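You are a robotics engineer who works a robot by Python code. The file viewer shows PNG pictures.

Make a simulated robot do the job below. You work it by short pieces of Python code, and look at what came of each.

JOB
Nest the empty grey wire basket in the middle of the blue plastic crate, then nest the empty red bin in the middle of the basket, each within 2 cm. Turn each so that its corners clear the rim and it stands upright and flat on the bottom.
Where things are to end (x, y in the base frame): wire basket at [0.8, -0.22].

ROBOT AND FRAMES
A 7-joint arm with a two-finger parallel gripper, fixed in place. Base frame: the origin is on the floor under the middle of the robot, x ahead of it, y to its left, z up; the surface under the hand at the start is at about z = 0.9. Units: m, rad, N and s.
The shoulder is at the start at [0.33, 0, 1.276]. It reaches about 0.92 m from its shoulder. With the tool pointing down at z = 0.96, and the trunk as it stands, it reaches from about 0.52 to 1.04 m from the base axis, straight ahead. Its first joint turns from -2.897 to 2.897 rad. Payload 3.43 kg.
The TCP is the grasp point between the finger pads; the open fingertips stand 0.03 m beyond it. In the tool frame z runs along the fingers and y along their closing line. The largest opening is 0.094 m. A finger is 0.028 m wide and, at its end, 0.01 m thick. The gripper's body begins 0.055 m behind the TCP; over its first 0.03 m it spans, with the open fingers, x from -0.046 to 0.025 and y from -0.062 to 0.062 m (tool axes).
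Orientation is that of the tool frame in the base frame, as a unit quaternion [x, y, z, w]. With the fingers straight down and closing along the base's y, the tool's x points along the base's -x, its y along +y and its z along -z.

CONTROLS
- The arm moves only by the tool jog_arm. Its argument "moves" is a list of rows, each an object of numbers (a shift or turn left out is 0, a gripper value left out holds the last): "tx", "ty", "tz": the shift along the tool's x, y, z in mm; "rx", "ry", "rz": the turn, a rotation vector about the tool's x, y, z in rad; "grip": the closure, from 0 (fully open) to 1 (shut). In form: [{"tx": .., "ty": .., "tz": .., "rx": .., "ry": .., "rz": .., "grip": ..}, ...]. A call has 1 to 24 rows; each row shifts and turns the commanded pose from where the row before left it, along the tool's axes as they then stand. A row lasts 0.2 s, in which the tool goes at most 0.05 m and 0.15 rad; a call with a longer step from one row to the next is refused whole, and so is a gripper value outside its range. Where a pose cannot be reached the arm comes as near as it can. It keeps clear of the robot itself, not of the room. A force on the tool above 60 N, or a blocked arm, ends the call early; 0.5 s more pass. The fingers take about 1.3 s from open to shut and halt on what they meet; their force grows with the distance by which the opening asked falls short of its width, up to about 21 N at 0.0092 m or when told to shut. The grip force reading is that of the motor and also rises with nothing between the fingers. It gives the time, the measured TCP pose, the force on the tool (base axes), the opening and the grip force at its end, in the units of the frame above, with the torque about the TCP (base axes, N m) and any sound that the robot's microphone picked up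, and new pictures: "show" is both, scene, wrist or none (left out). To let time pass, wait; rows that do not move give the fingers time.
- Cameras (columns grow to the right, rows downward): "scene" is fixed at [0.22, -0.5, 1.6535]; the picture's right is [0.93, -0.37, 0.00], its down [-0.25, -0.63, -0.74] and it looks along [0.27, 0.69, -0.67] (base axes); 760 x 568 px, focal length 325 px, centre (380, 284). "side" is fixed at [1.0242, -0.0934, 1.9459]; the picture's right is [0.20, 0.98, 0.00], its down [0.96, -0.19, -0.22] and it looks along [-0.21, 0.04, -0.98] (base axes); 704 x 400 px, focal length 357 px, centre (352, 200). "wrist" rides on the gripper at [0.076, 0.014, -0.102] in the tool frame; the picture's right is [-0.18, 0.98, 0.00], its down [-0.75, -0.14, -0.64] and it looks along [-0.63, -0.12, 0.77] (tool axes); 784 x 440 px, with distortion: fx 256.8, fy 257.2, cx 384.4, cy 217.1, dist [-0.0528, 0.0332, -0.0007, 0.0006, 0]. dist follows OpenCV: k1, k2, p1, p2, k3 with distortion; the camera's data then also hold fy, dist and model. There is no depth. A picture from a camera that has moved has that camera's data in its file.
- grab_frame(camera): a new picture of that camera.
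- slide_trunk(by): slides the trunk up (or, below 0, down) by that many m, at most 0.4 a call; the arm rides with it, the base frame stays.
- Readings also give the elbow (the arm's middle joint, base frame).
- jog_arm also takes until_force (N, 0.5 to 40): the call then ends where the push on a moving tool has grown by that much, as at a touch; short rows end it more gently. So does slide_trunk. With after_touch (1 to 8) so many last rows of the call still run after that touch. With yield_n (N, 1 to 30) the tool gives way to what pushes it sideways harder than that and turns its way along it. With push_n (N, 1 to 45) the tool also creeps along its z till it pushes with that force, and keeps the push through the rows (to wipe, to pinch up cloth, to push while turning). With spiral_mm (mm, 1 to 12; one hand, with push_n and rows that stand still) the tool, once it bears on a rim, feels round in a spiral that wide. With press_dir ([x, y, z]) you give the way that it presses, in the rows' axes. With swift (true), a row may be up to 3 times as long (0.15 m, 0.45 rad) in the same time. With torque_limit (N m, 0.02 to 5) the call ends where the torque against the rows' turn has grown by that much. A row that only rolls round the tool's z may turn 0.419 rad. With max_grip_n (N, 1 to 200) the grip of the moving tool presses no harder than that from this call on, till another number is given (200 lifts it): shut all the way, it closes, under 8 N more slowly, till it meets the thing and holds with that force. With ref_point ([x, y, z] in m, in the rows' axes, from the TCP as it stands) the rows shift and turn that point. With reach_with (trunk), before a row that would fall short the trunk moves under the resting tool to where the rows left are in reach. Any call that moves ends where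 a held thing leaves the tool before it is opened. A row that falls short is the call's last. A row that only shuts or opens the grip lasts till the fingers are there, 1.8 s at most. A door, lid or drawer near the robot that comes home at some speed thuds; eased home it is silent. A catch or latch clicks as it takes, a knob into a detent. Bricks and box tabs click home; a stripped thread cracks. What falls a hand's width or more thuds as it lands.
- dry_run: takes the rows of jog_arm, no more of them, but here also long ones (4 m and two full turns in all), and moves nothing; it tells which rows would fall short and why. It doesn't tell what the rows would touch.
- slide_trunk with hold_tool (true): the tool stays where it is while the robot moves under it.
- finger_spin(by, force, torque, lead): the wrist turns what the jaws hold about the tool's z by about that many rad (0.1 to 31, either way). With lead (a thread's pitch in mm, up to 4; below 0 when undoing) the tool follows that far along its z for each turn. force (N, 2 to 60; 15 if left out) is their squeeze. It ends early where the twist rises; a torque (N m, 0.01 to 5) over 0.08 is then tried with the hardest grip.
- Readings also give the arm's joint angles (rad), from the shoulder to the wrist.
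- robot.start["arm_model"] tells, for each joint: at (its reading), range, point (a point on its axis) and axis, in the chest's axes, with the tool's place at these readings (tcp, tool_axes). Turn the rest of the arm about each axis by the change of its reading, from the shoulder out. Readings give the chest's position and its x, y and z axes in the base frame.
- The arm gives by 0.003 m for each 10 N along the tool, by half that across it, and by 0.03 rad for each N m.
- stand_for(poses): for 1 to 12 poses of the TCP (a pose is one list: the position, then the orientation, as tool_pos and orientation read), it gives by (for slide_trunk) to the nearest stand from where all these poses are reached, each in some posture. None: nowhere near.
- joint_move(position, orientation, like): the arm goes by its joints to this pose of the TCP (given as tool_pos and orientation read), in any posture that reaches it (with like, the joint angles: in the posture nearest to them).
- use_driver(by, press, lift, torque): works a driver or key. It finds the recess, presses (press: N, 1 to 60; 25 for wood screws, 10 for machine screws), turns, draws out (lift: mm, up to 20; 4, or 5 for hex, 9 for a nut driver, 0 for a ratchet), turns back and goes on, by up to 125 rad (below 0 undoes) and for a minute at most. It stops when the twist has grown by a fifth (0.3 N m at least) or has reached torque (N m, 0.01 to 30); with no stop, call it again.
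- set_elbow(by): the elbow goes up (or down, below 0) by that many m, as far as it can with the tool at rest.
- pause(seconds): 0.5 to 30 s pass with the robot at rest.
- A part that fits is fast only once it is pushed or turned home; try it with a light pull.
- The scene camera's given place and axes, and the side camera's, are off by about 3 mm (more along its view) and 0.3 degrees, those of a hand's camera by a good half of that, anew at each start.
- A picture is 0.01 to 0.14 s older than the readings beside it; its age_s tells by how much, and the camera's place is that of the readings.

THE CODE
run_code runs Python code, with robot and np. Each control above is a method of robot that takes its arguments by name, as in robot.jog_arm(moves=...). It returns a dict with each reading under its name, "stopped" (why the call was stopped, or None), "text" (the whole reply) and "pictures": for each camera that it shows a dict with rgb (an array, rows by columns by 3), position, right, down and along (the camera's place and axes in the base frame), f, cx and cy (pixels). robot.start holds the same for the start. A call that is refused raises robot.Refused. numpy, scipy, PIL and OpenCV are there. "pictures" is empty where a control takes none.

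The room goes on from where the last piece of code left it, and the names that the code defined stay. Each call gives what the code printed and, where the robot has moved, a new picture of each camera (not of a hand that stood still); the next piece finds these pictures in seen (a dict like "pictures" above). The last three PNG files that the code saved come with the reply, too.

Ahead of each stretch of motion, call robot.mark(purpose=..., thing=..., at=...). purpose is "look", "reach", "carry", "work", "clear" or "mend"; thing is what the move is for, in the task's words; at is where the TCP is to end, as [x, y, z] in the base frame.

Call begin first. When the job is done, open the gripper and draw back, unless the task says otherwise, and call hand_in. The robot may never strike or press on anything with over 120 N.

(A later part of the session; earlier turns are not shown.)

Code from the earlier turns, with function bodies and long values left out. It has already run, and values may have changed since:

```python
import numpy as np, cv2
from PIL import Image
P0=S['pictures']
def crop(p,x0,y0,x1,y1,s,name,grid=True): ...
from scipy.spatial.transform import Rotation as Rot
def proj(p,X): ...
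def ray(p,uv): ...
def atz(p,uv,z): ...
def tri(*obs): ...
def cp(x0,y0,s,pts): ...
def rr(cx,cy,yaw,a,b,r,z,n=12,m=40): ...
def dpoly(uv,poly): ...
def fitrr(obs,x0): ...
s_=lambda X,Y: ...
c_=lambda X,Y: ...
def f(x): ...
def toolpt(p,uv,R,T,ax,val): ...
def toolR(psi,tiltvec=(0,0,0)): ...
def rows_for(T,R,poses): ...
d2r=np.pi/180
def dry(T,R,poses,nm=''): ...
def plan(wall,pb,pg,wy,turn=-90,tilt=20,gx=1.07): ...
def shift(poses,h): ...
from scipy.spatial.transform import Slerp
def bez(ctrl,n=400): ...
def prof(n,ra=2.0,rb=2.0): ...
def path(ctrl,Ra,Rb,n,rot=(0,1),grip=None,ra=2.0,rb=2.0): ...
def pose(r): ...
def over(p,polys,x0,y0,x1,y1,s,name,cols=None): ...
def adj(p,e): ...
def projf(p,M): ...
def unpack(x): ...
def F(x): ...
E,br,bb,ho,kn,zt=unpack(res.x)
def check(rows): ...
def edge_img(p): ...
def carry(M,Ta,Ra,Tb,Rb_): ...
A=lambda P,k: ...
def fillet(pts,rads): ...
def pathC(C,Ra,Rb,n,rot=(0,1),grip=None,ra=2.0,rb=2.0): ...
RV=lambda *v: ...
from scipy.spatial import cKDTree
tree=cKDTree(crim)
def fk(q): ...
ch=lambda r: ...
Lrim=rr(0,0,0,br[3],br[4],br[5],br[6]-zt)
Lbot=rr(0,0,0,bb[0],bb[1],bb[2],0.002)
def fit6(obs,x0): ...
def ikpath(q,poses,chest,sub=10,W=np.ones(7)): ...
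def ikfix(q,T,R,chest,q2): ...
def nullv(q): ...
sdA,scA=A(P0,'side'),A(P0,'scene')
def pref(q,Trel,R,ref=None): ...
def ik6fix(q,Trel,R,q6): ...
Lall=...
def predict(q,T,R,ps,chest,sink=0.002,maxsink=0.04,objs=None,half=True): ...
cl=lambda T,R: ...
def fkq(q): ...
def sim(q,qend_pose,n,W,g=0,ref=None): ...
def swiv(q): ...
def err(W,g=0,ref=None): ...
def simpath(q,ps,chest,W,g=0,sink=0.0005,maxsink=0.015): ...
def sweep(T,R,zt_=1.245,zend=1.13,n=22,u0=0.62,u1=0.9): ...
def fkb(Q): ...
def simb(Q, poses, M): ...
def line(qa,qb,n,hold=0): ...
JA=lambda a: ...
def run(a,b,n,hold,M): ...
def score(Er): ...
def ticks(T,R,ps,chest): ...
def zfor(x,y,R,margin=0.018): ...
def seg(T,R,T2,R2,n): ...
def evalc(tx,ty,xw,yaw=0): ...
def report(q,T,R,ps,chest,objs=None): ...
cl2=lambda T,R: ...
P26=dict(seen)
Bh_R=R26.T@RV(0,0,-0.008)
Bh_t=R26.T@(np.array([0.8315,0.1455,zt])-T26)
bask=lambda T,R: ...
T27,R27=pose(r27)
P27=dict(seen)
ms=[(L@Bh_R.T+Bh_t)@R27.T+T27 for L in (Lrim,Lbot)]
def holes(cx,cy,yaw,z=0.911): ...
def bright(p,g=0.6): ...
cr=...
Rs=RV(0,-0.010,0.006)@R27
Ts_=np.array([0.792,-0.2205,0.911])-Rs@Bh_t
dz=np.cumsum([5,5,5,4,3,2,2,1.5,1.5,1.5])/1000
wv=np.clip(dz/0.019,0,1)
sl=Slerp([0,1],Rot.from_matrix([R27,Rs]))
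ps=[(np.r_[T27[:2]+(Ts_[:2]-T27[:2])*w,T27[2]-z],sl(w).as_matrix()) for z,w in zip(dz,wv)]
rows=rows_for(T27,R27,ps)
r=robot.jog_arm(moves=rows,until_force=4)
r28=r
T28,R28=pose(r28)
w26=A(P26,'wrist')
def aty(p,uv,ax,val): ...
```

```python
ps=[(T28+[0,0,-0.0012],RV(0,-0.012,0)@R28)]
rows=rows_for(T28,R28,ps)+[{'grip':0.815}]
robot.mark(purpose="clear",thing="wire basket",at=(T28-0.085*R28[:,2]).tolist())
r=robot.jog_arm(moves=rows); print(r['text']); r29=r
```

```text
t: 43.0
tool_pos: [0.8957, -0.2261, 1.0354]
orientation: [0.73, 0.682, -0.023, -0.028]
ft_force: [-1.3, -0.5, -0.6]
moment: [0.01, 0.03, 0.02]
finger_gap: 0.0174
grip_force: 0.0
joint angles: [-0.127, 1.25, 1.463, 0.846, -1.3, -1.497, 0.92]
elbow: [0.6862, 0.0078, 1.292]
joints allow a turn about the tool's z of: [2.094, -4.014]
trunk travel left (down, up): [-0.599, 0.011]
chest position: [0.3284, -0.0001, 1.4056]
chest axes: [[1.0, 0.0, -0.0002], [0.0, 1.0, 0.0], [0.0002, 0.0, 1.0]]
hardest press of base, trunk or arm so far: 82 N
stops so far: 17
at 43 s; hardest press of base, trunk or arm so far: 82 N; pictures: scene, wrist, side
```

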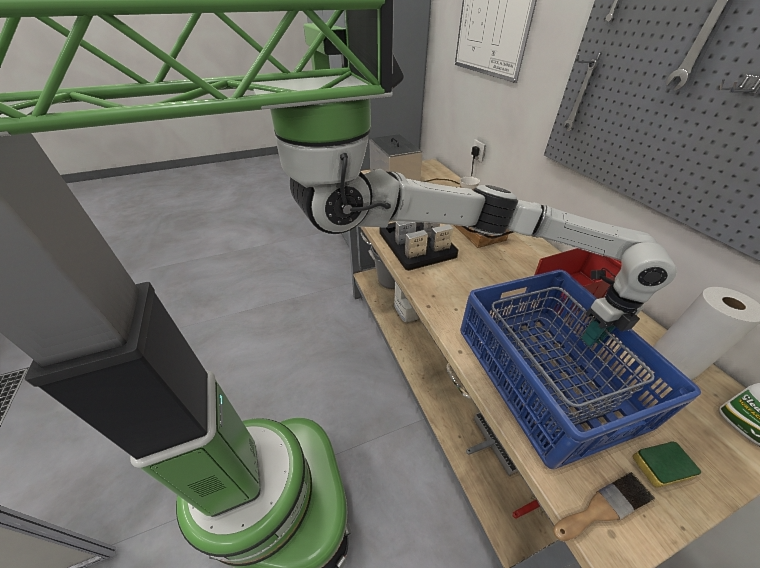

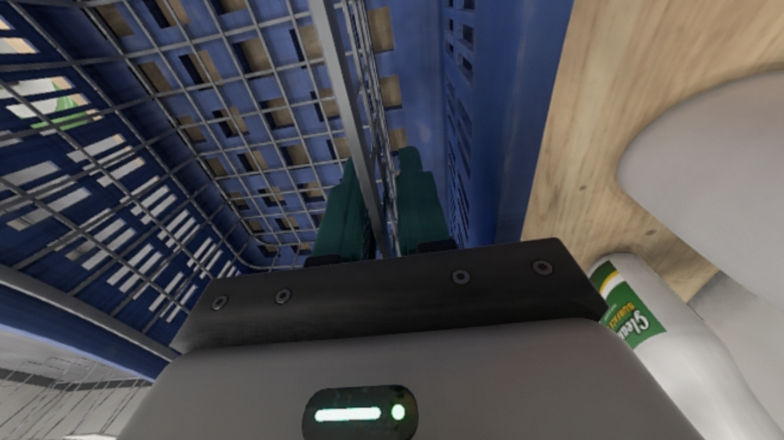

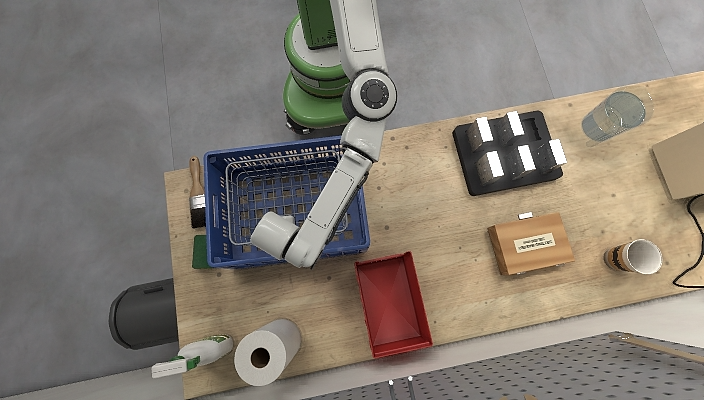

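```python
P29=dict(seen); T29,R29=pose(r29); q29=JA(r29); c29=ch(r29)
Bk=np.array([0.7922,-0.2205,0.911]); Bkyaw=-0.071
bk=Lall@RV(0,0,Bkyaw).T+Bk
def box(x0,x1,y0,y1,z0,z1,s=0.005):
    g=np.array(np.meshgrid(*[np.linspace(a,b_,max(2,int((b_-a)/s)+1)) for a,b_ in ((x0,x1),(y0,y1),(z0,z1))])).reshape(3,-1).T
    e=1e-9;return g[(np.abs(g-[x0,y0,z0])<e).any(1)|(np.abs(g-[x1,y1,z1])<e).any(1)]
def hand(gap):
    h=gap/2
    return np.vstack([box(-.014,.014,h,h+.014,0,.03,.004),box(-.014,.014,-h-.014,-h,0,.03,.004),box(-.014,.014,h,h+.0205,-.055,0,.004),box(-.014,.014,-h-.0205,-h,-.055,0,.004),box(-.025,.025,-.055,.055,-.1,-.055),box(-.046,-.025,-.02,.02,-.1,-.055),box(.064,.095,-.002,.03,-.125,-.09)])
Lbin=np.vstack([box(-.115,.115,.070,.073,0,.125),box(-.115,.115,-.073,-.070,0,.125),box(.112,.115,-.073,.073,0,.125),box(-.115,-.112,-.073,.073,0,.06),box(-.115,.115,-.073,.073,0,.003,.01)])
Bin0=np.array([1.1005,-0.0055,0.9005])
rimbk=np.vstack([rr(Bk[0],Bk[1],Bkyaw,br[3]+a,br[4]+a,br[5],Bk[2]+br[6]-zt+b_,m=120) for a,b_ in ((0,.003),(.003,0),(-.003,0))])
tb=cKDTree(np.vstack([bk,rimbk])); tn=cKDTree(Lbin+Bin0)
Rg=toolR(180*d2r,(0,-22*d2r,0)); Gg=np.array([1.053,0.066,1.016])
C=fillet([T29,T29-0.10*R29[:,2],Gg-0.075*Rg[:,2]+[0,0,0.04],Gg],[(0.04,0.06),(0.06,0.05)])
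ap=pathC(C,R29,Rg,22,rot=(0.17,0.80),ra=2,rb=4)
ap=[(p[0],p[1],0.815 if i<6 else 0.6) for i,p in enumerate(ap)]
rows=rows_for(T29,R29,ap)+[{'grip':1.0}]; check(rows)
def clh(T,R):
    H=hand(0.0174 if T[1]<-0.2 else 0.038)@R.T+T
    return 'crate %.3f basket %.3f bin %.3f'%(tree.query(H)[0].min(),tb.query(H)[0].min(),tn.query(H)[0].min())
qg=report(q29,T29,R29,ap,c29,clh)
print(robot.dry_run(moves=rows)['text'])
```

```text
23 rows; max step 26.0 max turn 0.141
[ 0.896 -0.226  1.042] q1 -0.13..-0.13 q2 med 1.259 max 1.271 q4 0.84 q6 -1.51 q7 0.93 crate 0.005 basket 0.005 bin 0.127
[ 0.898 -0.226  1.061] q1 -0.13..-0.13 q2 med 1.282 max 1.299 q4 0.86 q6 -1.54 q7 0.92 crate 0.006 basket 0.005 bin 0.143
[ 0.899 -0.227  1.087] q1 -0.14..-0.14 q2 med 1.314 max 1.339 q4 0.89 q6 -1.58 q7 0.90 crate 0.012 basket 0.005 bin 0.153
[ 0.903 -0.223  1.113] q1 -0.15..-0.15 q2 med 1.345 max 1.380 q4 0.90 q6 -1.62 q7 0.90 crate 0.016 basket 0.023 bin 0.156
[ 0.911 -0.206  1.129] q1 -0.20..-0.20 q2 med 1.359 max 1.403 q4 0.94 q6 -1.62 q7 0.81 crate 0.029 basket 0.038 bin 0.144
[ 0.922 -0.182  1.133] q1 -0.27..-0.26 q2 med 1.357 max 1.408 q4 0.98 q6 -1.59 q7 0.71 crate 0.033 basket 0.042 bin 0.120
[ 0.932 -0.158  1.133] q1 -0.32..-0.31 q2 med 1.350 max 1.403 q4 1.01 q6 -1.56 q7 0.60 crate 0.033 basket 0.041 bin 0.100
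[ 0.942 -0.134  1.132] q1 -0.38..-0.37 q2 med 1.342 max 1.398 q4 1.03 q6 -1.53 q7 0.50 crate 0.032 basket 0.039 bin 0.084
[ 0.952 -0.11   1.131] q1 -0.43..-0.42 q2 med 1.335 max 1.393 q4 1.05 q6 -1.49 q7 0.40 crate 0.032 basket 0.040 bin 0.076
[ 0.962 -0.086  1.131] q1 -0.48..-0.46 q2 med 1.330 max 1.390 q4 1.06 q6 -1.46 q7 0.30 crate 0.029 basket 0.044 bin 0.076
[ 0.972 -0.062  1.13 ] q1 -0.52..-0.50 q2 med 1.325 max 1.387 q4 1.06 q6 -1.42 q7 0.20 crate 0.027 basket 0.054 bin 0.077
[ 0.982 -0.038  1.129] q1 -0.55..-0.53 q2 med 1.320 max 1.384 q4 1.06 q6 -1.39 q7 0.10 crate 0.026 basket 0.069 bin 0.075
[ 0.992 -0.014  1.128] q1 -0.58..-0.56 q2 med 1.316 max 1.381 q4 1.05 q6 -1.36 q7 0.01 crate 0.030 basket 0.089 bin 0.078
[1.002 0.01  1.127] q1 -0.61..-0.59 q2 med 1.312 max 1.379 q4 1.04 q6 -1.32 q7 -0.09 crate 0.044 basket 0.112 bin 0.073
[1.012 0.033 1.124] q1 -0.63..-0.60 q2 med 1.307 max 1.374 q4 1.01 q6 -1.29 q7 -0.19 crate 0.064 basket 0.134 bin 0.066
[1.023 0.054 1.112] q1 -0.63..-0.60 q2 med 1.296 max 1.359 q4 0.96 q6 -1.24 q7 -0.29 crate 0.082 basket 0.147 bin 0.054
[1.033 0.065 1.091] q1 -0.60..-0.58 q2 med 1.278 max 1.330 q4 0.87 q6 -1.18 q7 -0.26 crate 0.085 basket 0.147 bin 0.037
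[1.04  0.066 1.066] q1 -0.56..-0.55 q2 med 1.254 max 1.301 q4 0.78 q6 -1.13 q7 -0.21 crate 0.073 basket 0.141 bin 0.019
[1.046 0.066 1.044] q1 -0.52..-0.51 q2 med 1.236 max 1.278 q4 0.69 q6 -1.07 q7 -0.17 crate 0.067 basket 0.139 bin 0.018
[1.05  0.066 1.029] q1 -0.49..-0.48 q2 med 1.223 max 1.261 q4 0.61 q6 -1.03 q7 -0.13 crate 0.066 basket 0.137 bin 0.018
[1.052 0.066 1.019] q1 -0.46..-0.45 q2 med 1.215 max 1.251 q4 0.55 q6 -1.01 q7 -0.10 crate 0.065 basket 0.136 bin 0.018
[1.053 0.066 1.016] q1 -0.45..-0.44 q2 med 1.213 max 1.248 q4 0.54 q6 -1.00 q7 -0.09 crate 0.064 basket 0.136 bin 0.018
every row is in reach
at 43 s; hardest press of base, trunk or arm so far: 82 N; pictures: scene, wrist, side
```

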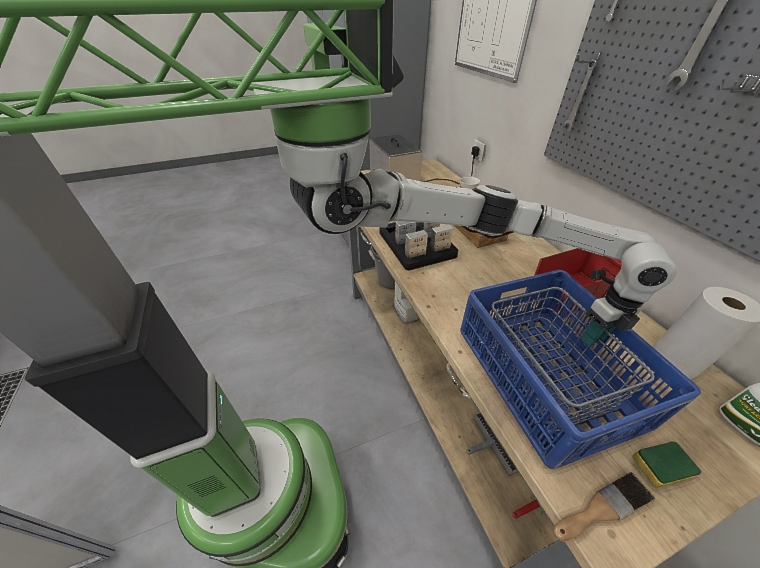

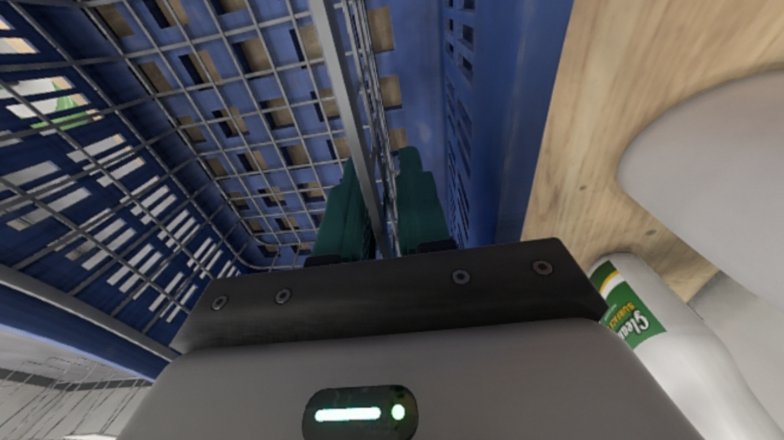

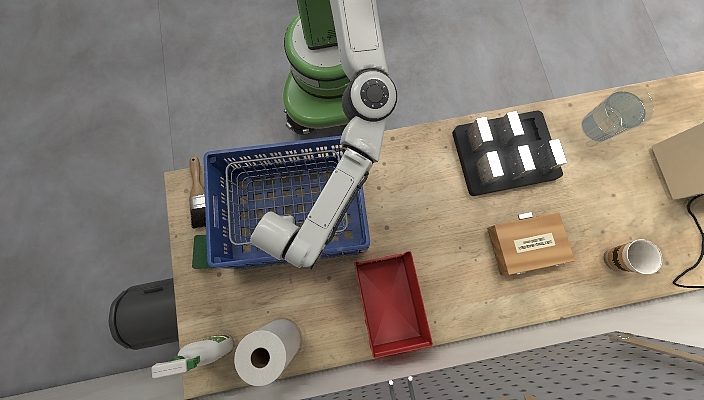

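```python
robot.mark(purpose="reach",thing="red bin",at=Gg.tolist())
r=robot.jog_arm(moves=rows); print(r['text']); r30=r
T30,R30=pose(r30); print(Gg,Rot.from_matrix(R30@Rg.T).as_rotvec().round(3))
```

```text
t: 49.7
tool_pos: [1.0548, 0.0639, 1.0148]
orientation: [0.0, 0.981, -0.002, 0.193]
ft_force: [-0.3, -0.2, 0.0]
moment: [0.0, -0.02, 0.0]
finger_gap: 0.0
grip_force: 15.2
joint angles: [-0.454, 1.171, 1.204, 0.56, -1.028, -1.028, -0.084]
elbow: [0.6565, 0.1215, 1.2749]
joints allow a turn about the tool's z of: [3.142, -2.967]
trunk travel left (down, up): [-0.599, 0.011]
chest position: [0.3301, -0.0001, 1.4073]
chest axes: [[1.0, 0.0, -0.0003], [0.0, 1.0, 0.0], [0.0003, 0.0, 1.0]]
hardest press of base, trunk or arm so far: 82 N
stops so far: 17
[1.053 0.066 1.016] [-0.004 -0.005 -0.001]
at 50 s; hardest press of base, trunk or arm so far: 82 N; pictures: scene, wrist, side
```

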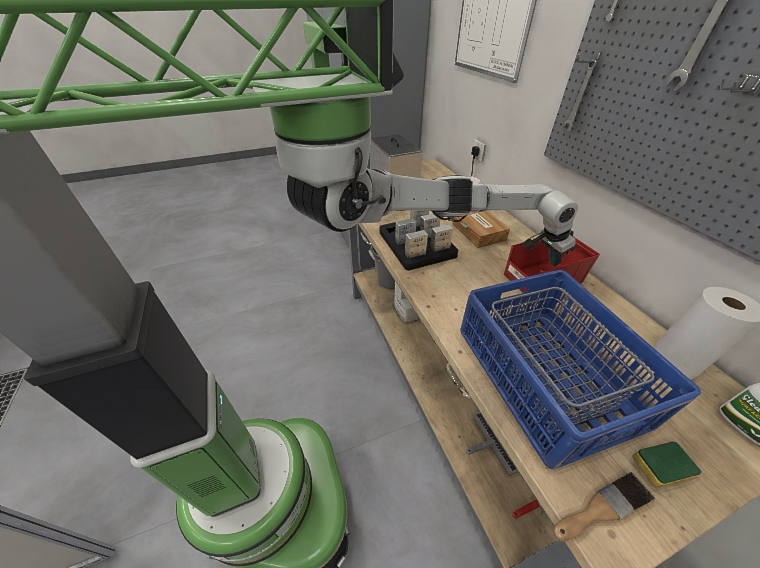

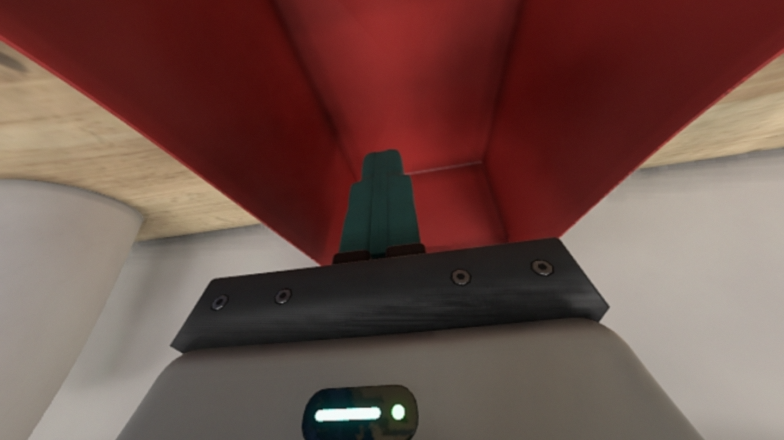

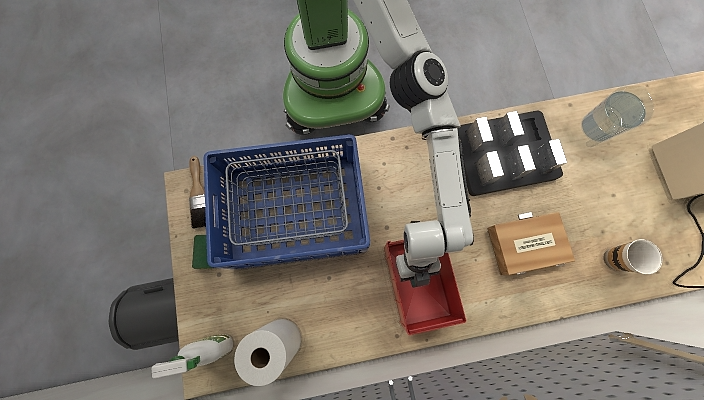

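```python
P30=dict(seen); q30=JA(r30); c30=ch(r30)
crop(P30['side'],375,215,485,345,8,'a.png'); crop(P30['scene'],490,210,620,300,9,'b.png')
d_=np.abs(P30['side']['rgb'].astype(int)-P0['side']['rgb'].astype(int)).max(2)
Image.fromarray(cv2.resize(np.clip(d_*3,0,255).astype(np.uint8),None,fx=1.8,fy=1.8)).save('c.png')
```

```text
at 50 s; hardest press of base, trunk or arm so far: 82 N; pictures: a.png, b.png, c.png
```

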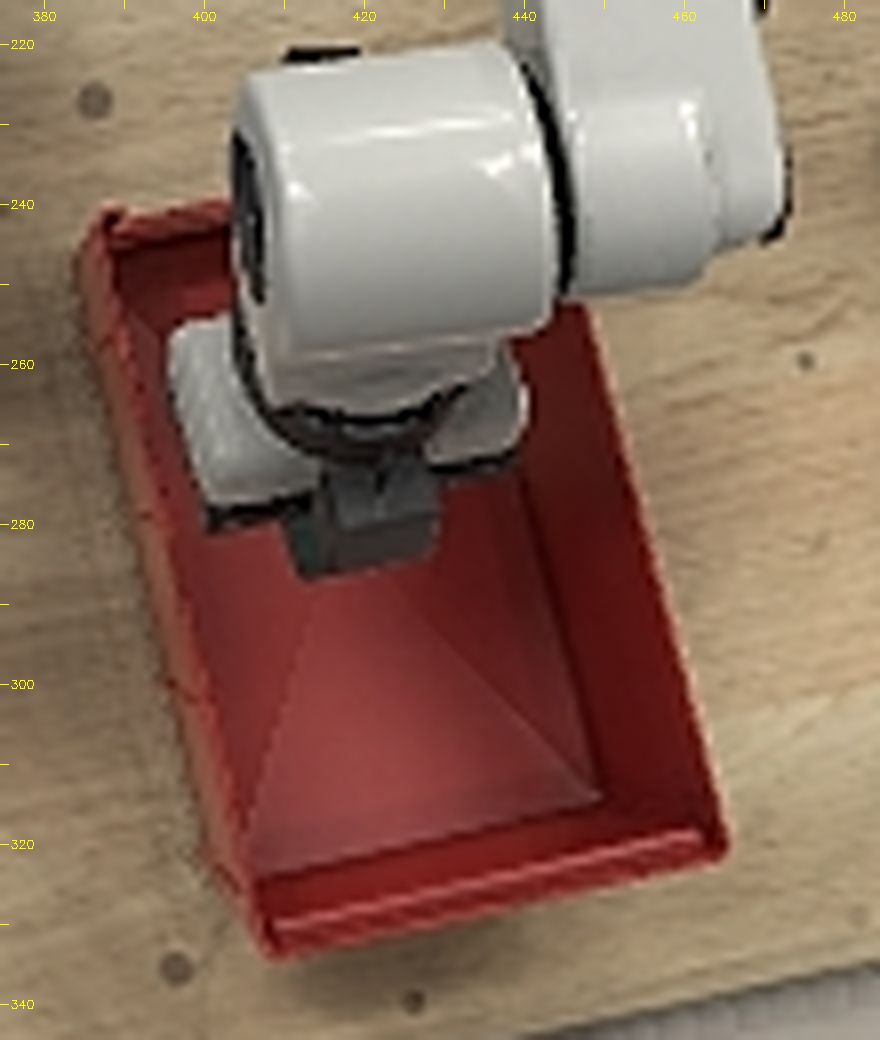

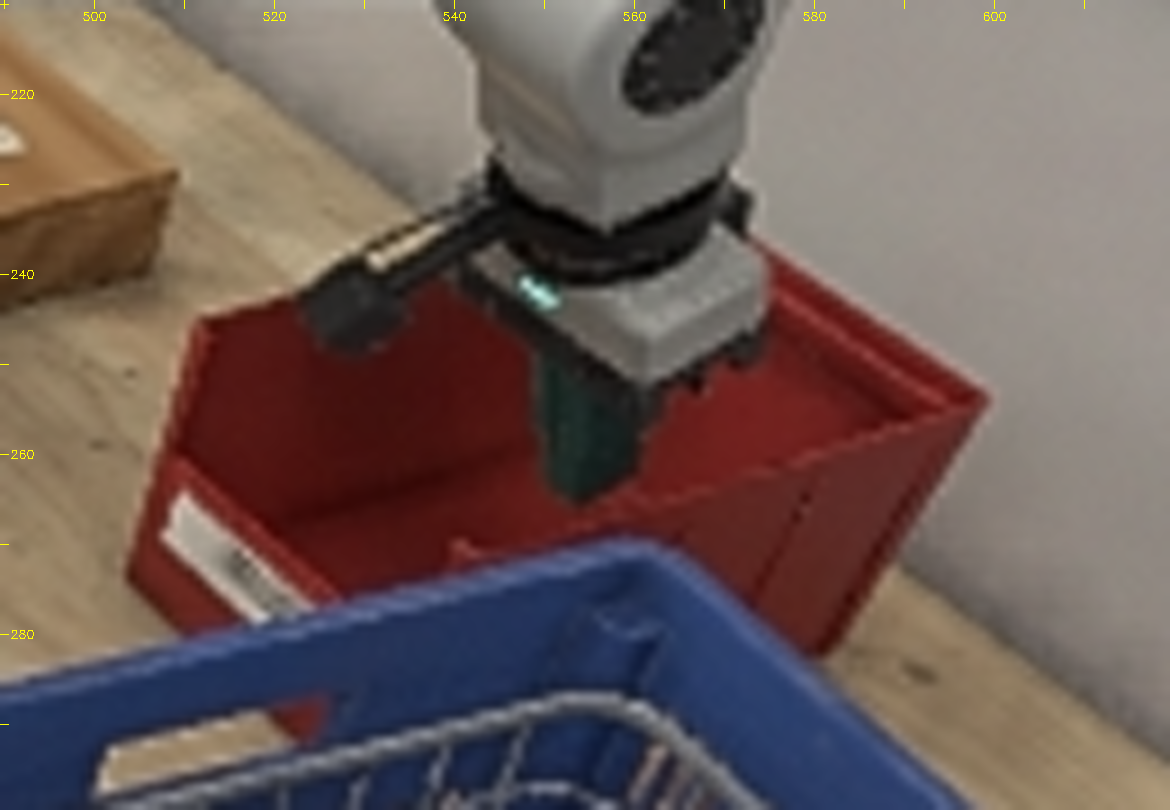

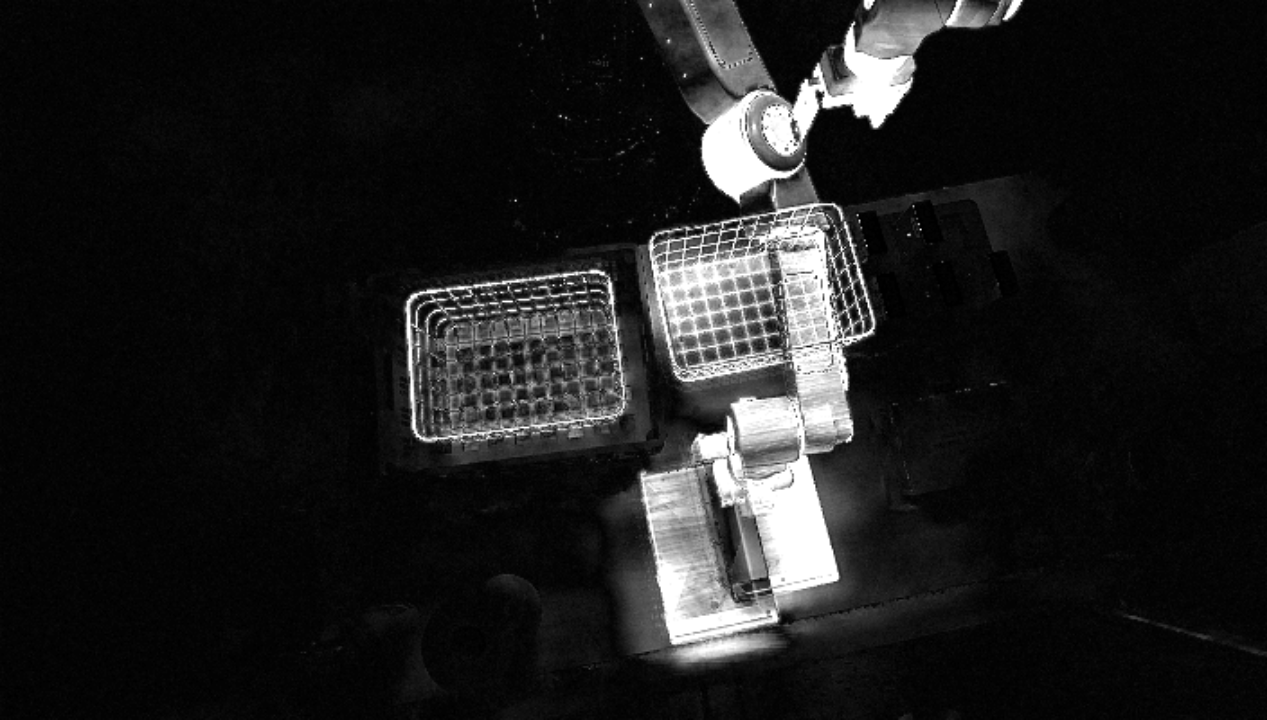

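```python
s30,sc30,w30=A(P30,'side'),A(P30,'scene'),A(P30,'wrist')
s_=lambda X,Y: cp(375,215,8,[(X,Y)])[0]; c_=lambda X,Y: cp(490,210,9,[(X,Y)])[0]
print('back -y top',tri((s30,s_(272,959)),(sc30,c_(992,399))))
print('front -y top',tri((s30,s_(102,207)),(sc30,c_(453,540))))
print('back +y top',atz(s30,s_(731,857),1.025).round(4),'front +y top',atz(sc30,c_(196,318),1.025).round(4))
for uv in [(0,38),(200,175),(320,262),(783,42),(650,157),(562,235)]: print(uv,atz(w30,uv,1.025).round(4))
crop(bright(P30['side'],0.75),205,135,375,270,7,'a.png'); crop(bright(P30['scene'],0.75),475,270,675,430,6,'b.png')
```

```text
back -y top (array([1.1819, 0.0168, 1.0231]), [array([-0.2,  0.2]), array([-0.2, -0.1])])
front -y top (array([0.9459, 0.0192, 1.0271]), [array([ 1. , -0.9]), array([1. , 0.6])])
back +y top [1.1804 0.1623 1.025 ] front +y top [0.9503 0.1609 1.025 ]
(0, 38) [0.9631 0.0143 1.025 ]
(200, 175) [1.0006 0.0149 1.025 ]
(320, 262) [1.091  0.0172 1.025 ]
(783, 42) [0.9948 0.1568 1.025 ]
(650, 157) [1.029 0.16  1.025]
(562, 235) [1.096  0.1599 1.025 ]
at 50 s; hardest press of base, trunk or arm so far: 82 N; pictures: a.png, b.png
```

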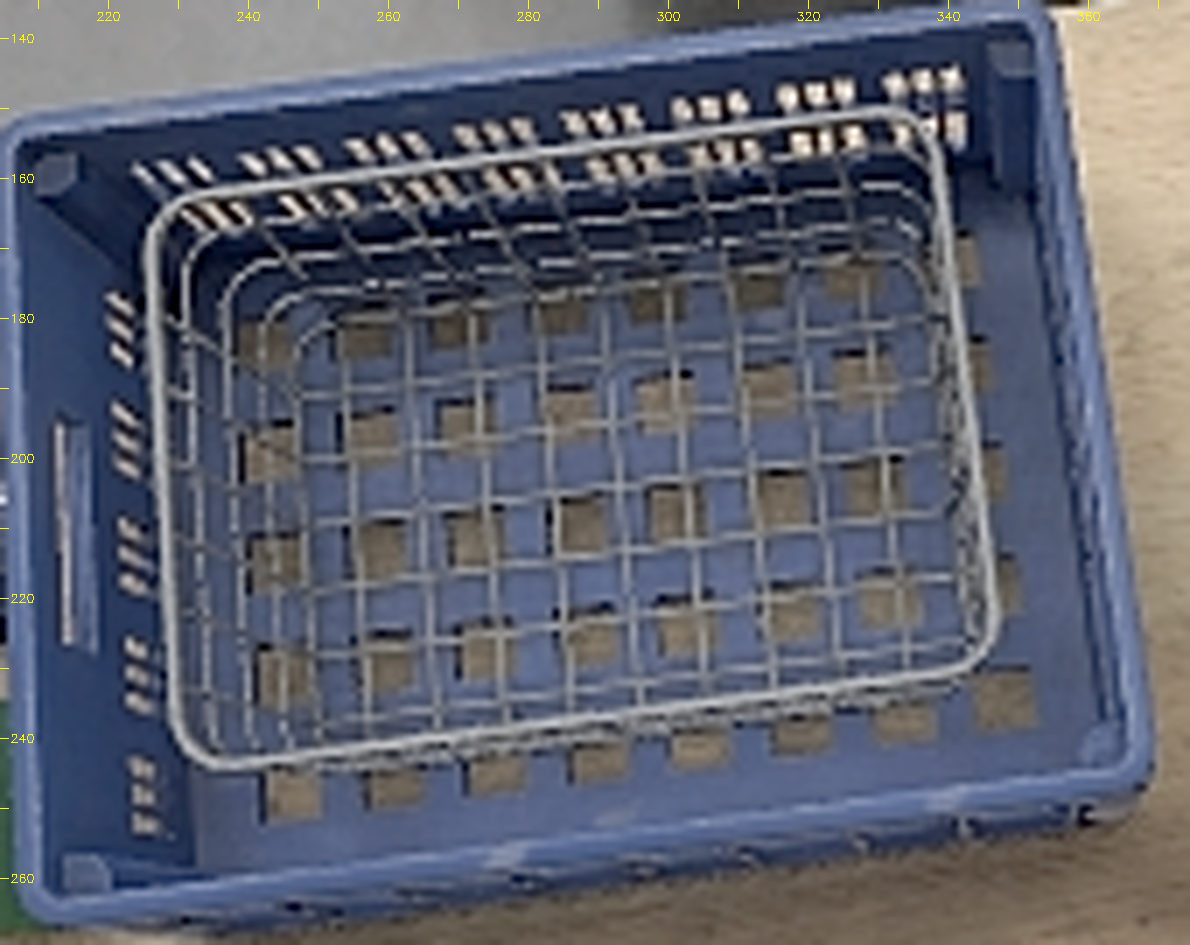

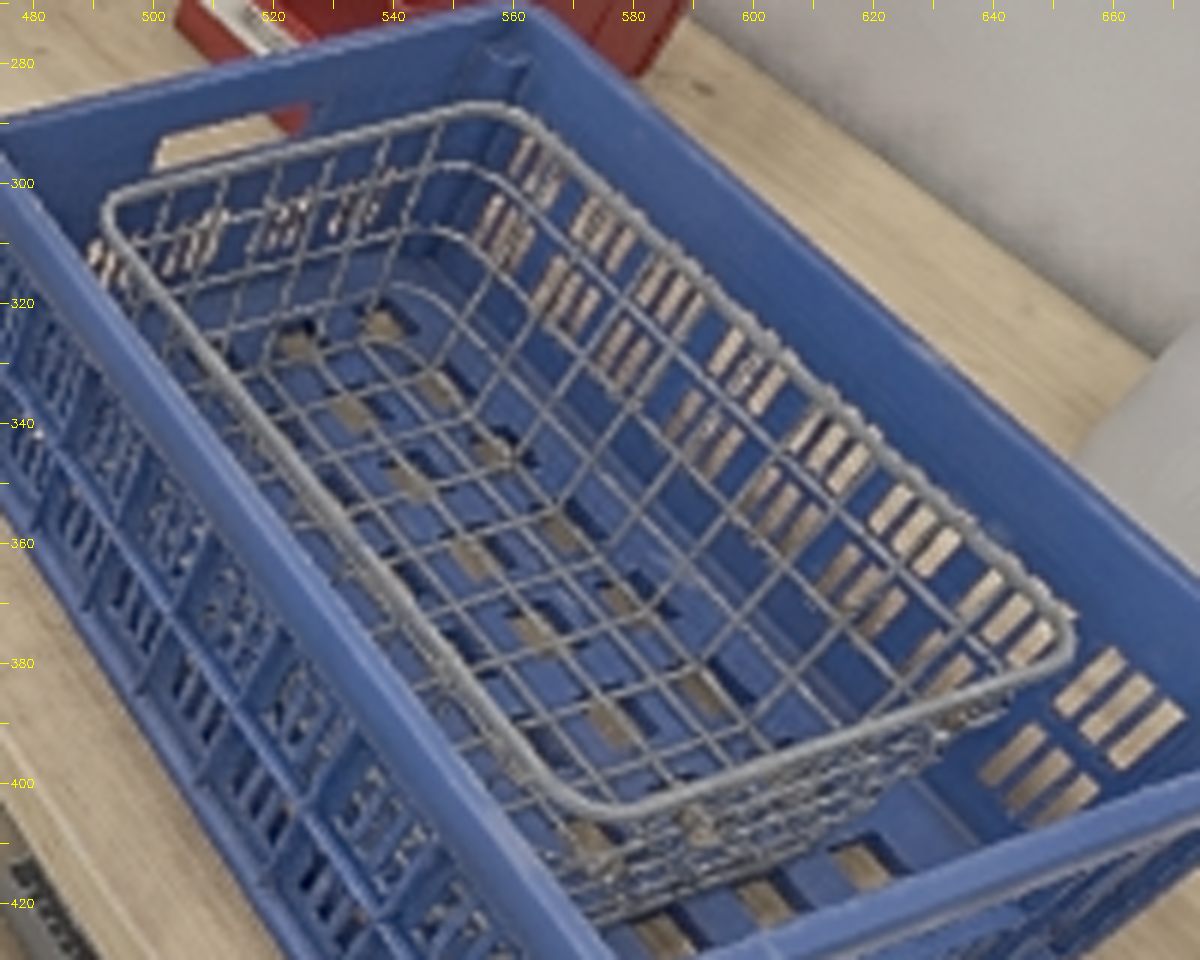

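```python
o1=cp(205,135,7,[(260,187),(560,150),(860,111),(933,145),(955,300),(988,560),(985,650),(900,682),(600,724),(300,763),(190,750),(167,560),(155,300),(165,215)])
o2=cp(475,270,6,[(200,173),(400,124),(490,108),(600,190),(800,370),(1000,560),(1068,640),(950,698),(750,770),(620,812),(540,775),(400,590),(200,350),(110,215)])
x,rs=fitrr([(s30,o1),(sc30,o2)],[0.792,-0.22,-0.07,0.1056,0.147,0.021,1.058]); print('basket rim',x.round(4),np.abs(rs).max().round(1)); BkFit=x
Bin1=np.array([1.0655,0.0887,0.9005]); tn=cKDTree(Lbin@RV(0,0,0.004).T+Bin1)
Rg=RV(0,0,0.004)@toolR(180*d2r,(0,-17*d2r,0)); Gg=np.array([1.019,0.1600,1.011]); Pg=Gg-0.068*Rg[:,2]
C=bez([T30,(1.045,0.07,1.07),(1.02,0.12,1.088),Pg])
ap=path([T30,(1.045,0.07,1.07),(1.02,0.12,1.088),Pg],R30,Rg,7,ra=1.5,rb=2.5)
ap=[(p[0],p[1],1.0 if i<1 else 0.58) for i,p in enumerate(ap)]
rows=rows_for(T30,R30,ap); check(rows)
clh=lambda T,R:'crate %.3f bin %.3f'%(tree.query(hand(0.04)@R.T+T)[0].min(),tn.query(hand(0.04)@R.T+T)[0].min())
qg=report(q30,T30,R30,ap+[(Gg,Rg)],c30,clh)
print(robot.dry_run(moves=rows_for(T30,R30,ap+[(Gg,Rg)]))['text'])
```

```text
basket rim [ 0.7887 -0.217  -0.0682  0.1073  0.1462  0.0217  1.0597] 0.7
7 rows; max step 27.8 max turn 0.018
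[1.053 0.065 1.024] q1 -0.47..-0.46 q2 med 1.181 max 1.226 q4 0.58 q6 -1.05 q7 -0.09 crate 0.066 bin 0.006
[1.045 0.075 1.049] q1 -0.53..-0.52 q2 med 1.201 max 1.263 q4 0.68 q6 -1.13 q7 -0.12 crate 0.075 bin 0.023
[1.035 0.093 1.067] q1 -0.60..-0.58 q2 med 1.215 max 1.291 q4 0.76 q6 -1.20 q7 -0.13 crate 0.091 bin 0.033
[1.022 0.116 1.077] q1 -0.66..-0.64 q2 med 1.221 max 1.305 q4 0.82 q6 -1.24 q7 -0.12 crate 0.110 bin 0.021
[1.009 0.14  1.079] q1 -0.72..-0.70 q2 med 1.220 max 1.307 q4 0.86 q6 -1.27 q7 -0.10 crate 0.130 bin 0.021
[1.002 0.155 1.077] q1 -0.75..-0.73 q2 med 1.217 max 1.305 q4 0.87 q6 -1.28 q7 -0.08 crate 0.142 bin 0.023
[0.999 0.16  1.076] q1 -0.76..-0.74 q2 med 1.216 max 1.304 q4 0.87 q6 -1.28 q7 -0.07 crate 0.146 bin 0.026
[1.019 0.16  1.011] q1 -0.61..-0.60 q2 med 1.177 max 1.231 q4 0.56 q6 -1.11 q7 0.07 crate 0.138 bin 0.018
every row is in reach
at 50 s; hardest press of base, trunk or arm so far: 82 N; pictures: scene, wrist, side
```

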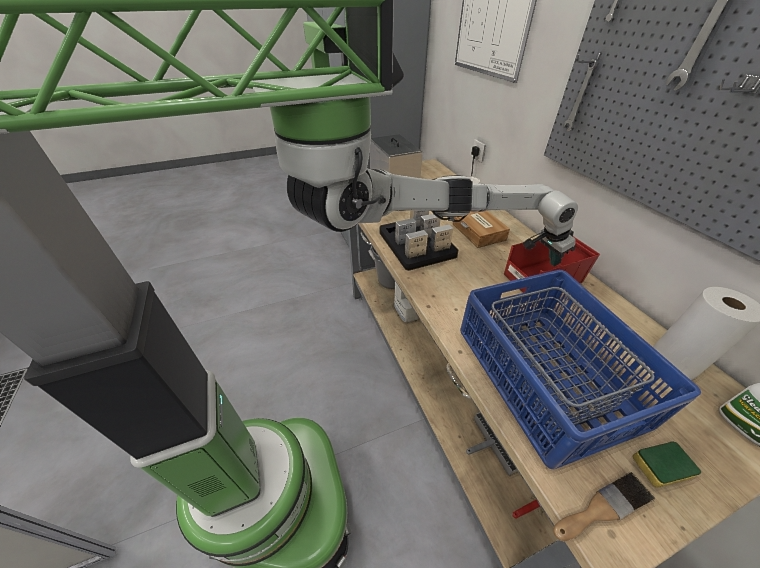

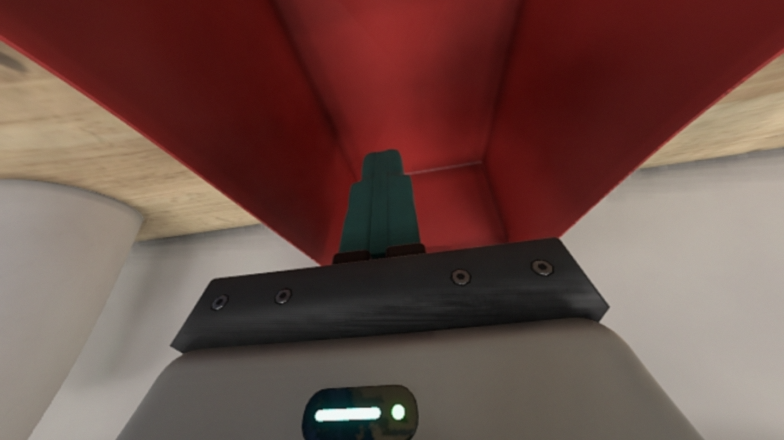

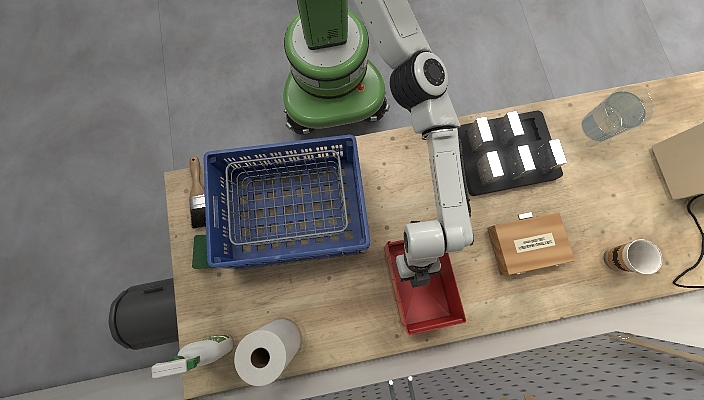

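```python
robot.mark(purpose="mend",thing="red bin: reach its left wall at its new place",at=Gg.tolist())
r=robot.jog_arm(moves=rows); print(r['text']); r31=r
T31,R31=pose(r31); print(Pg,Rot.from_matrix(R31@Rg.T).as_rotvec().round(3))
```

```text
t: 51.5
tool_pos: [0.9986, 0.1617, 1.0757]
orientation: [-0.001, 0.989, 0.001, 0.149]
ft_force: [-0.3, 0.5, -0.1]
moment: [-0.01, 0.02, 0.01]
finger_gap: 0.0393
grip_force: 0.1
joint angles: [-0.754, 1.229, 1.272, 0.881, -1.096, -1.274, -0.08]
elbow: [0.6127, 0.2159, 1.2889]
joints allow a turn about the tool's z of: [3.142, -2.967]
trunk travel left (down, up): [-0.599, 0.011]
chest position: [0.3305, -0.0002, 1.4036]
chest axes: [[1.0, 0.0001, -0.0003], [-0.0001, 1.0, -0.0001], [0.0003, 0.0001, 1.0]]
hardest press of base, trunk or arm so far: 82 N
stops so far: 17
[0.99911888 0.15992048 1.07602872] [ 0.002 -0.002 -0.002]
at 52 s; hardest press of base, trunk or arm so far: 82 N; pictures: scene, wrist, side
```

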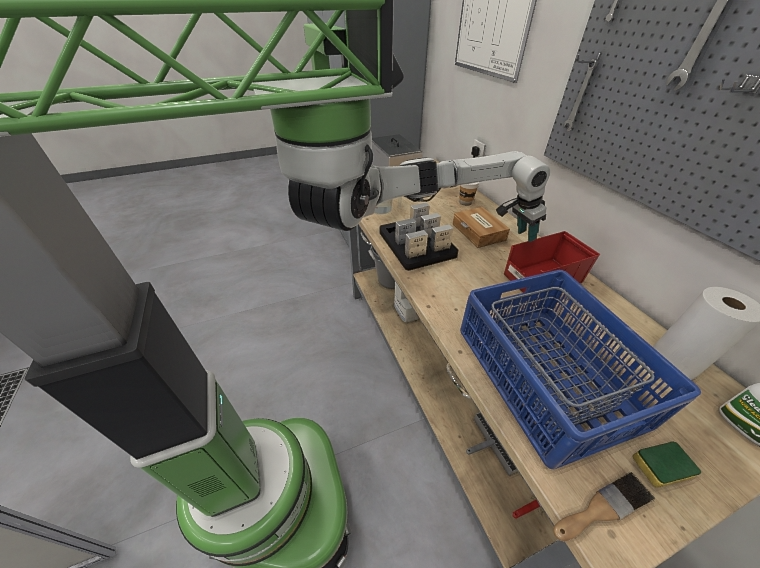

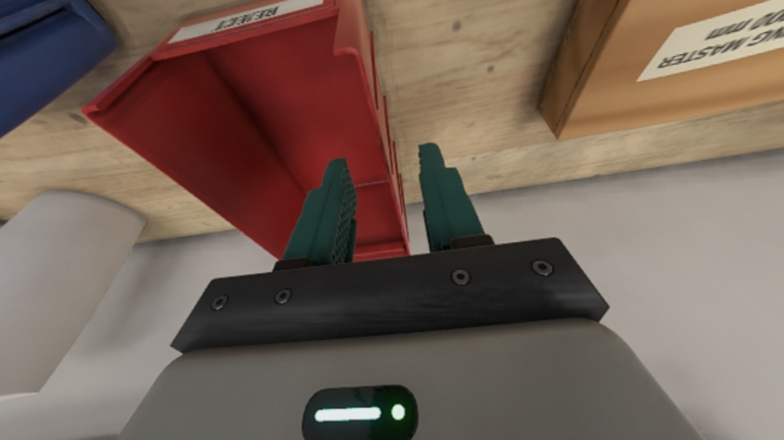

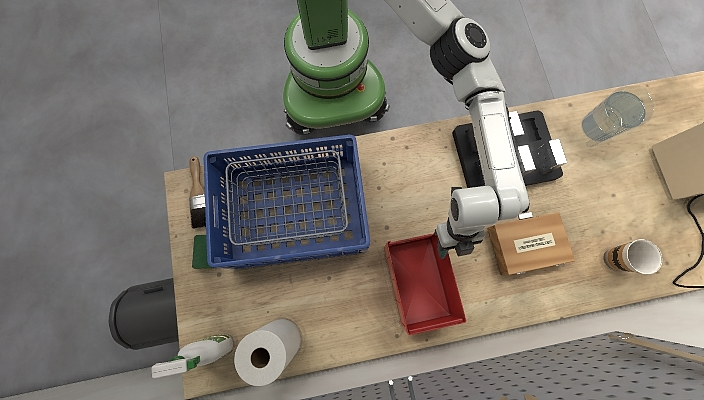

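```python
P31=dict(seen)
Ltop=rr(0,0,0,0.1155,0.073,0.001,0.125,n=2,m=60); Lb0=rr(0,0,0,0.1155,0.073,0.001,0.0,n=2,m=60)
ms=[L@RV(0,0,0.004).T+Bin1 for L in (Ltop,Lb0)]+[np.array([Gg+Rg[:,2]*s for s in np.linspace(-0.03,0.03,10)])]
over(bright(A(P31,'wrist'),0.8),ms,60,0,500,290,3,'a.png'); over(A(P31,'side'),ms,375,215,485,345,8,'b.png')
```

```text
at 52 s; hardest press of base, trunk or arm so far: 82 N; pictures: a.png, b.png
```

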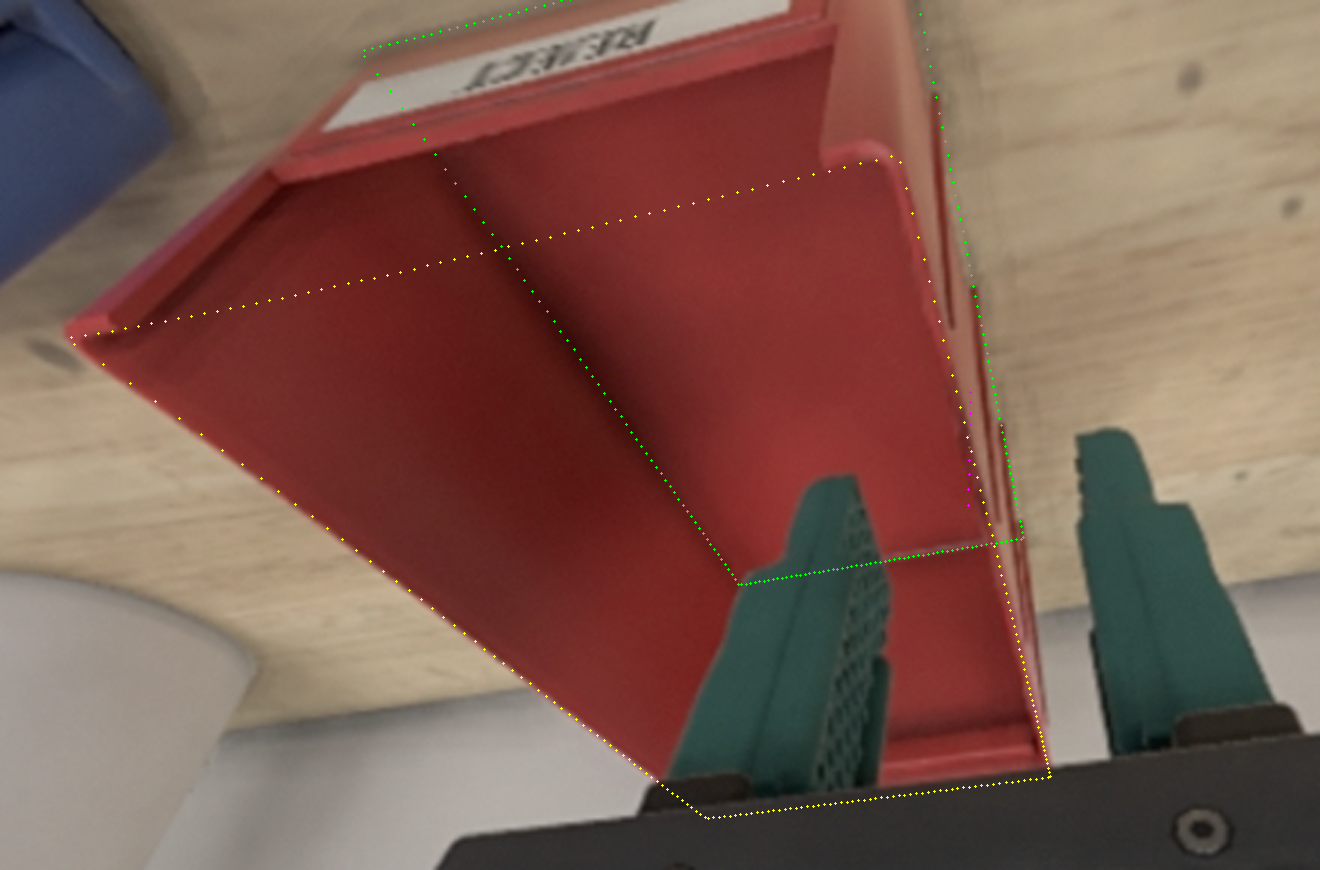

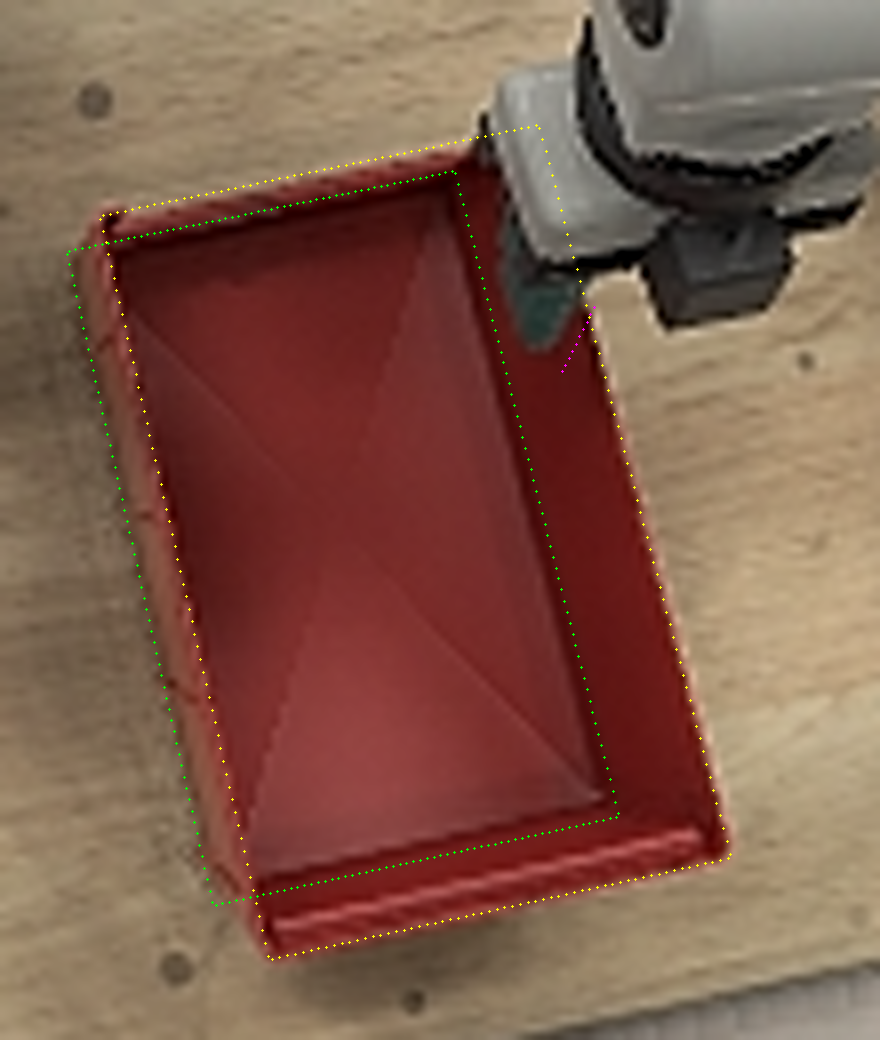

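```python
Gg=np.array([1.018,0.1603,1.0115])
ps=path([T31,Gg],R31,Rg,5,grip=0.7,ra=1.5,rb=2.5)
rows=rows_for(T31,R31,ps)+[{'grip':1.0}]; check(rows)
robot.mark(purpose="reach",thing="red bin",at=Gg.tolist())
r=robot.jog_arm(moves=rows); print(r['text']); r32=r
```

```text
6 rows; max step 21.4 max turn 0.001
t: 53.8
tool_pos: [1.0165, 0.1591, 1.0113]
orientation: [-0.004, 0.989, -0.004, 0.146]
ft_force: [0.5, -0.1, -0.8]
moment: [-0.28, 0.04, 0.04]
finger_gap: 0.0075
grip_force: 21.2
joint angles: [-0.62, 1.171, 1.213, 0.597, -1.084, -1.136, 0.058]
elbow: [0.6341, 0.1741, 1.2712]
joints allow a turn about the tool's z of: [2.967, -3.142]
trunk travel left (down, up): [-0.599, 0.011]
chest position: [0.3305, -0.0003, 1.4036]
chest axes: [[1.0, 0.0, -0.0003], [0.0, 1.0, -0.0001], [0.0003, 0.0001, 1.0]]
hardest press of base, trunk or arm so far: 82 N
stops so far: 17
at 54 s; hardest press of base, trunk or arm so far: 82 N; pictures: scene, wrist, side
```

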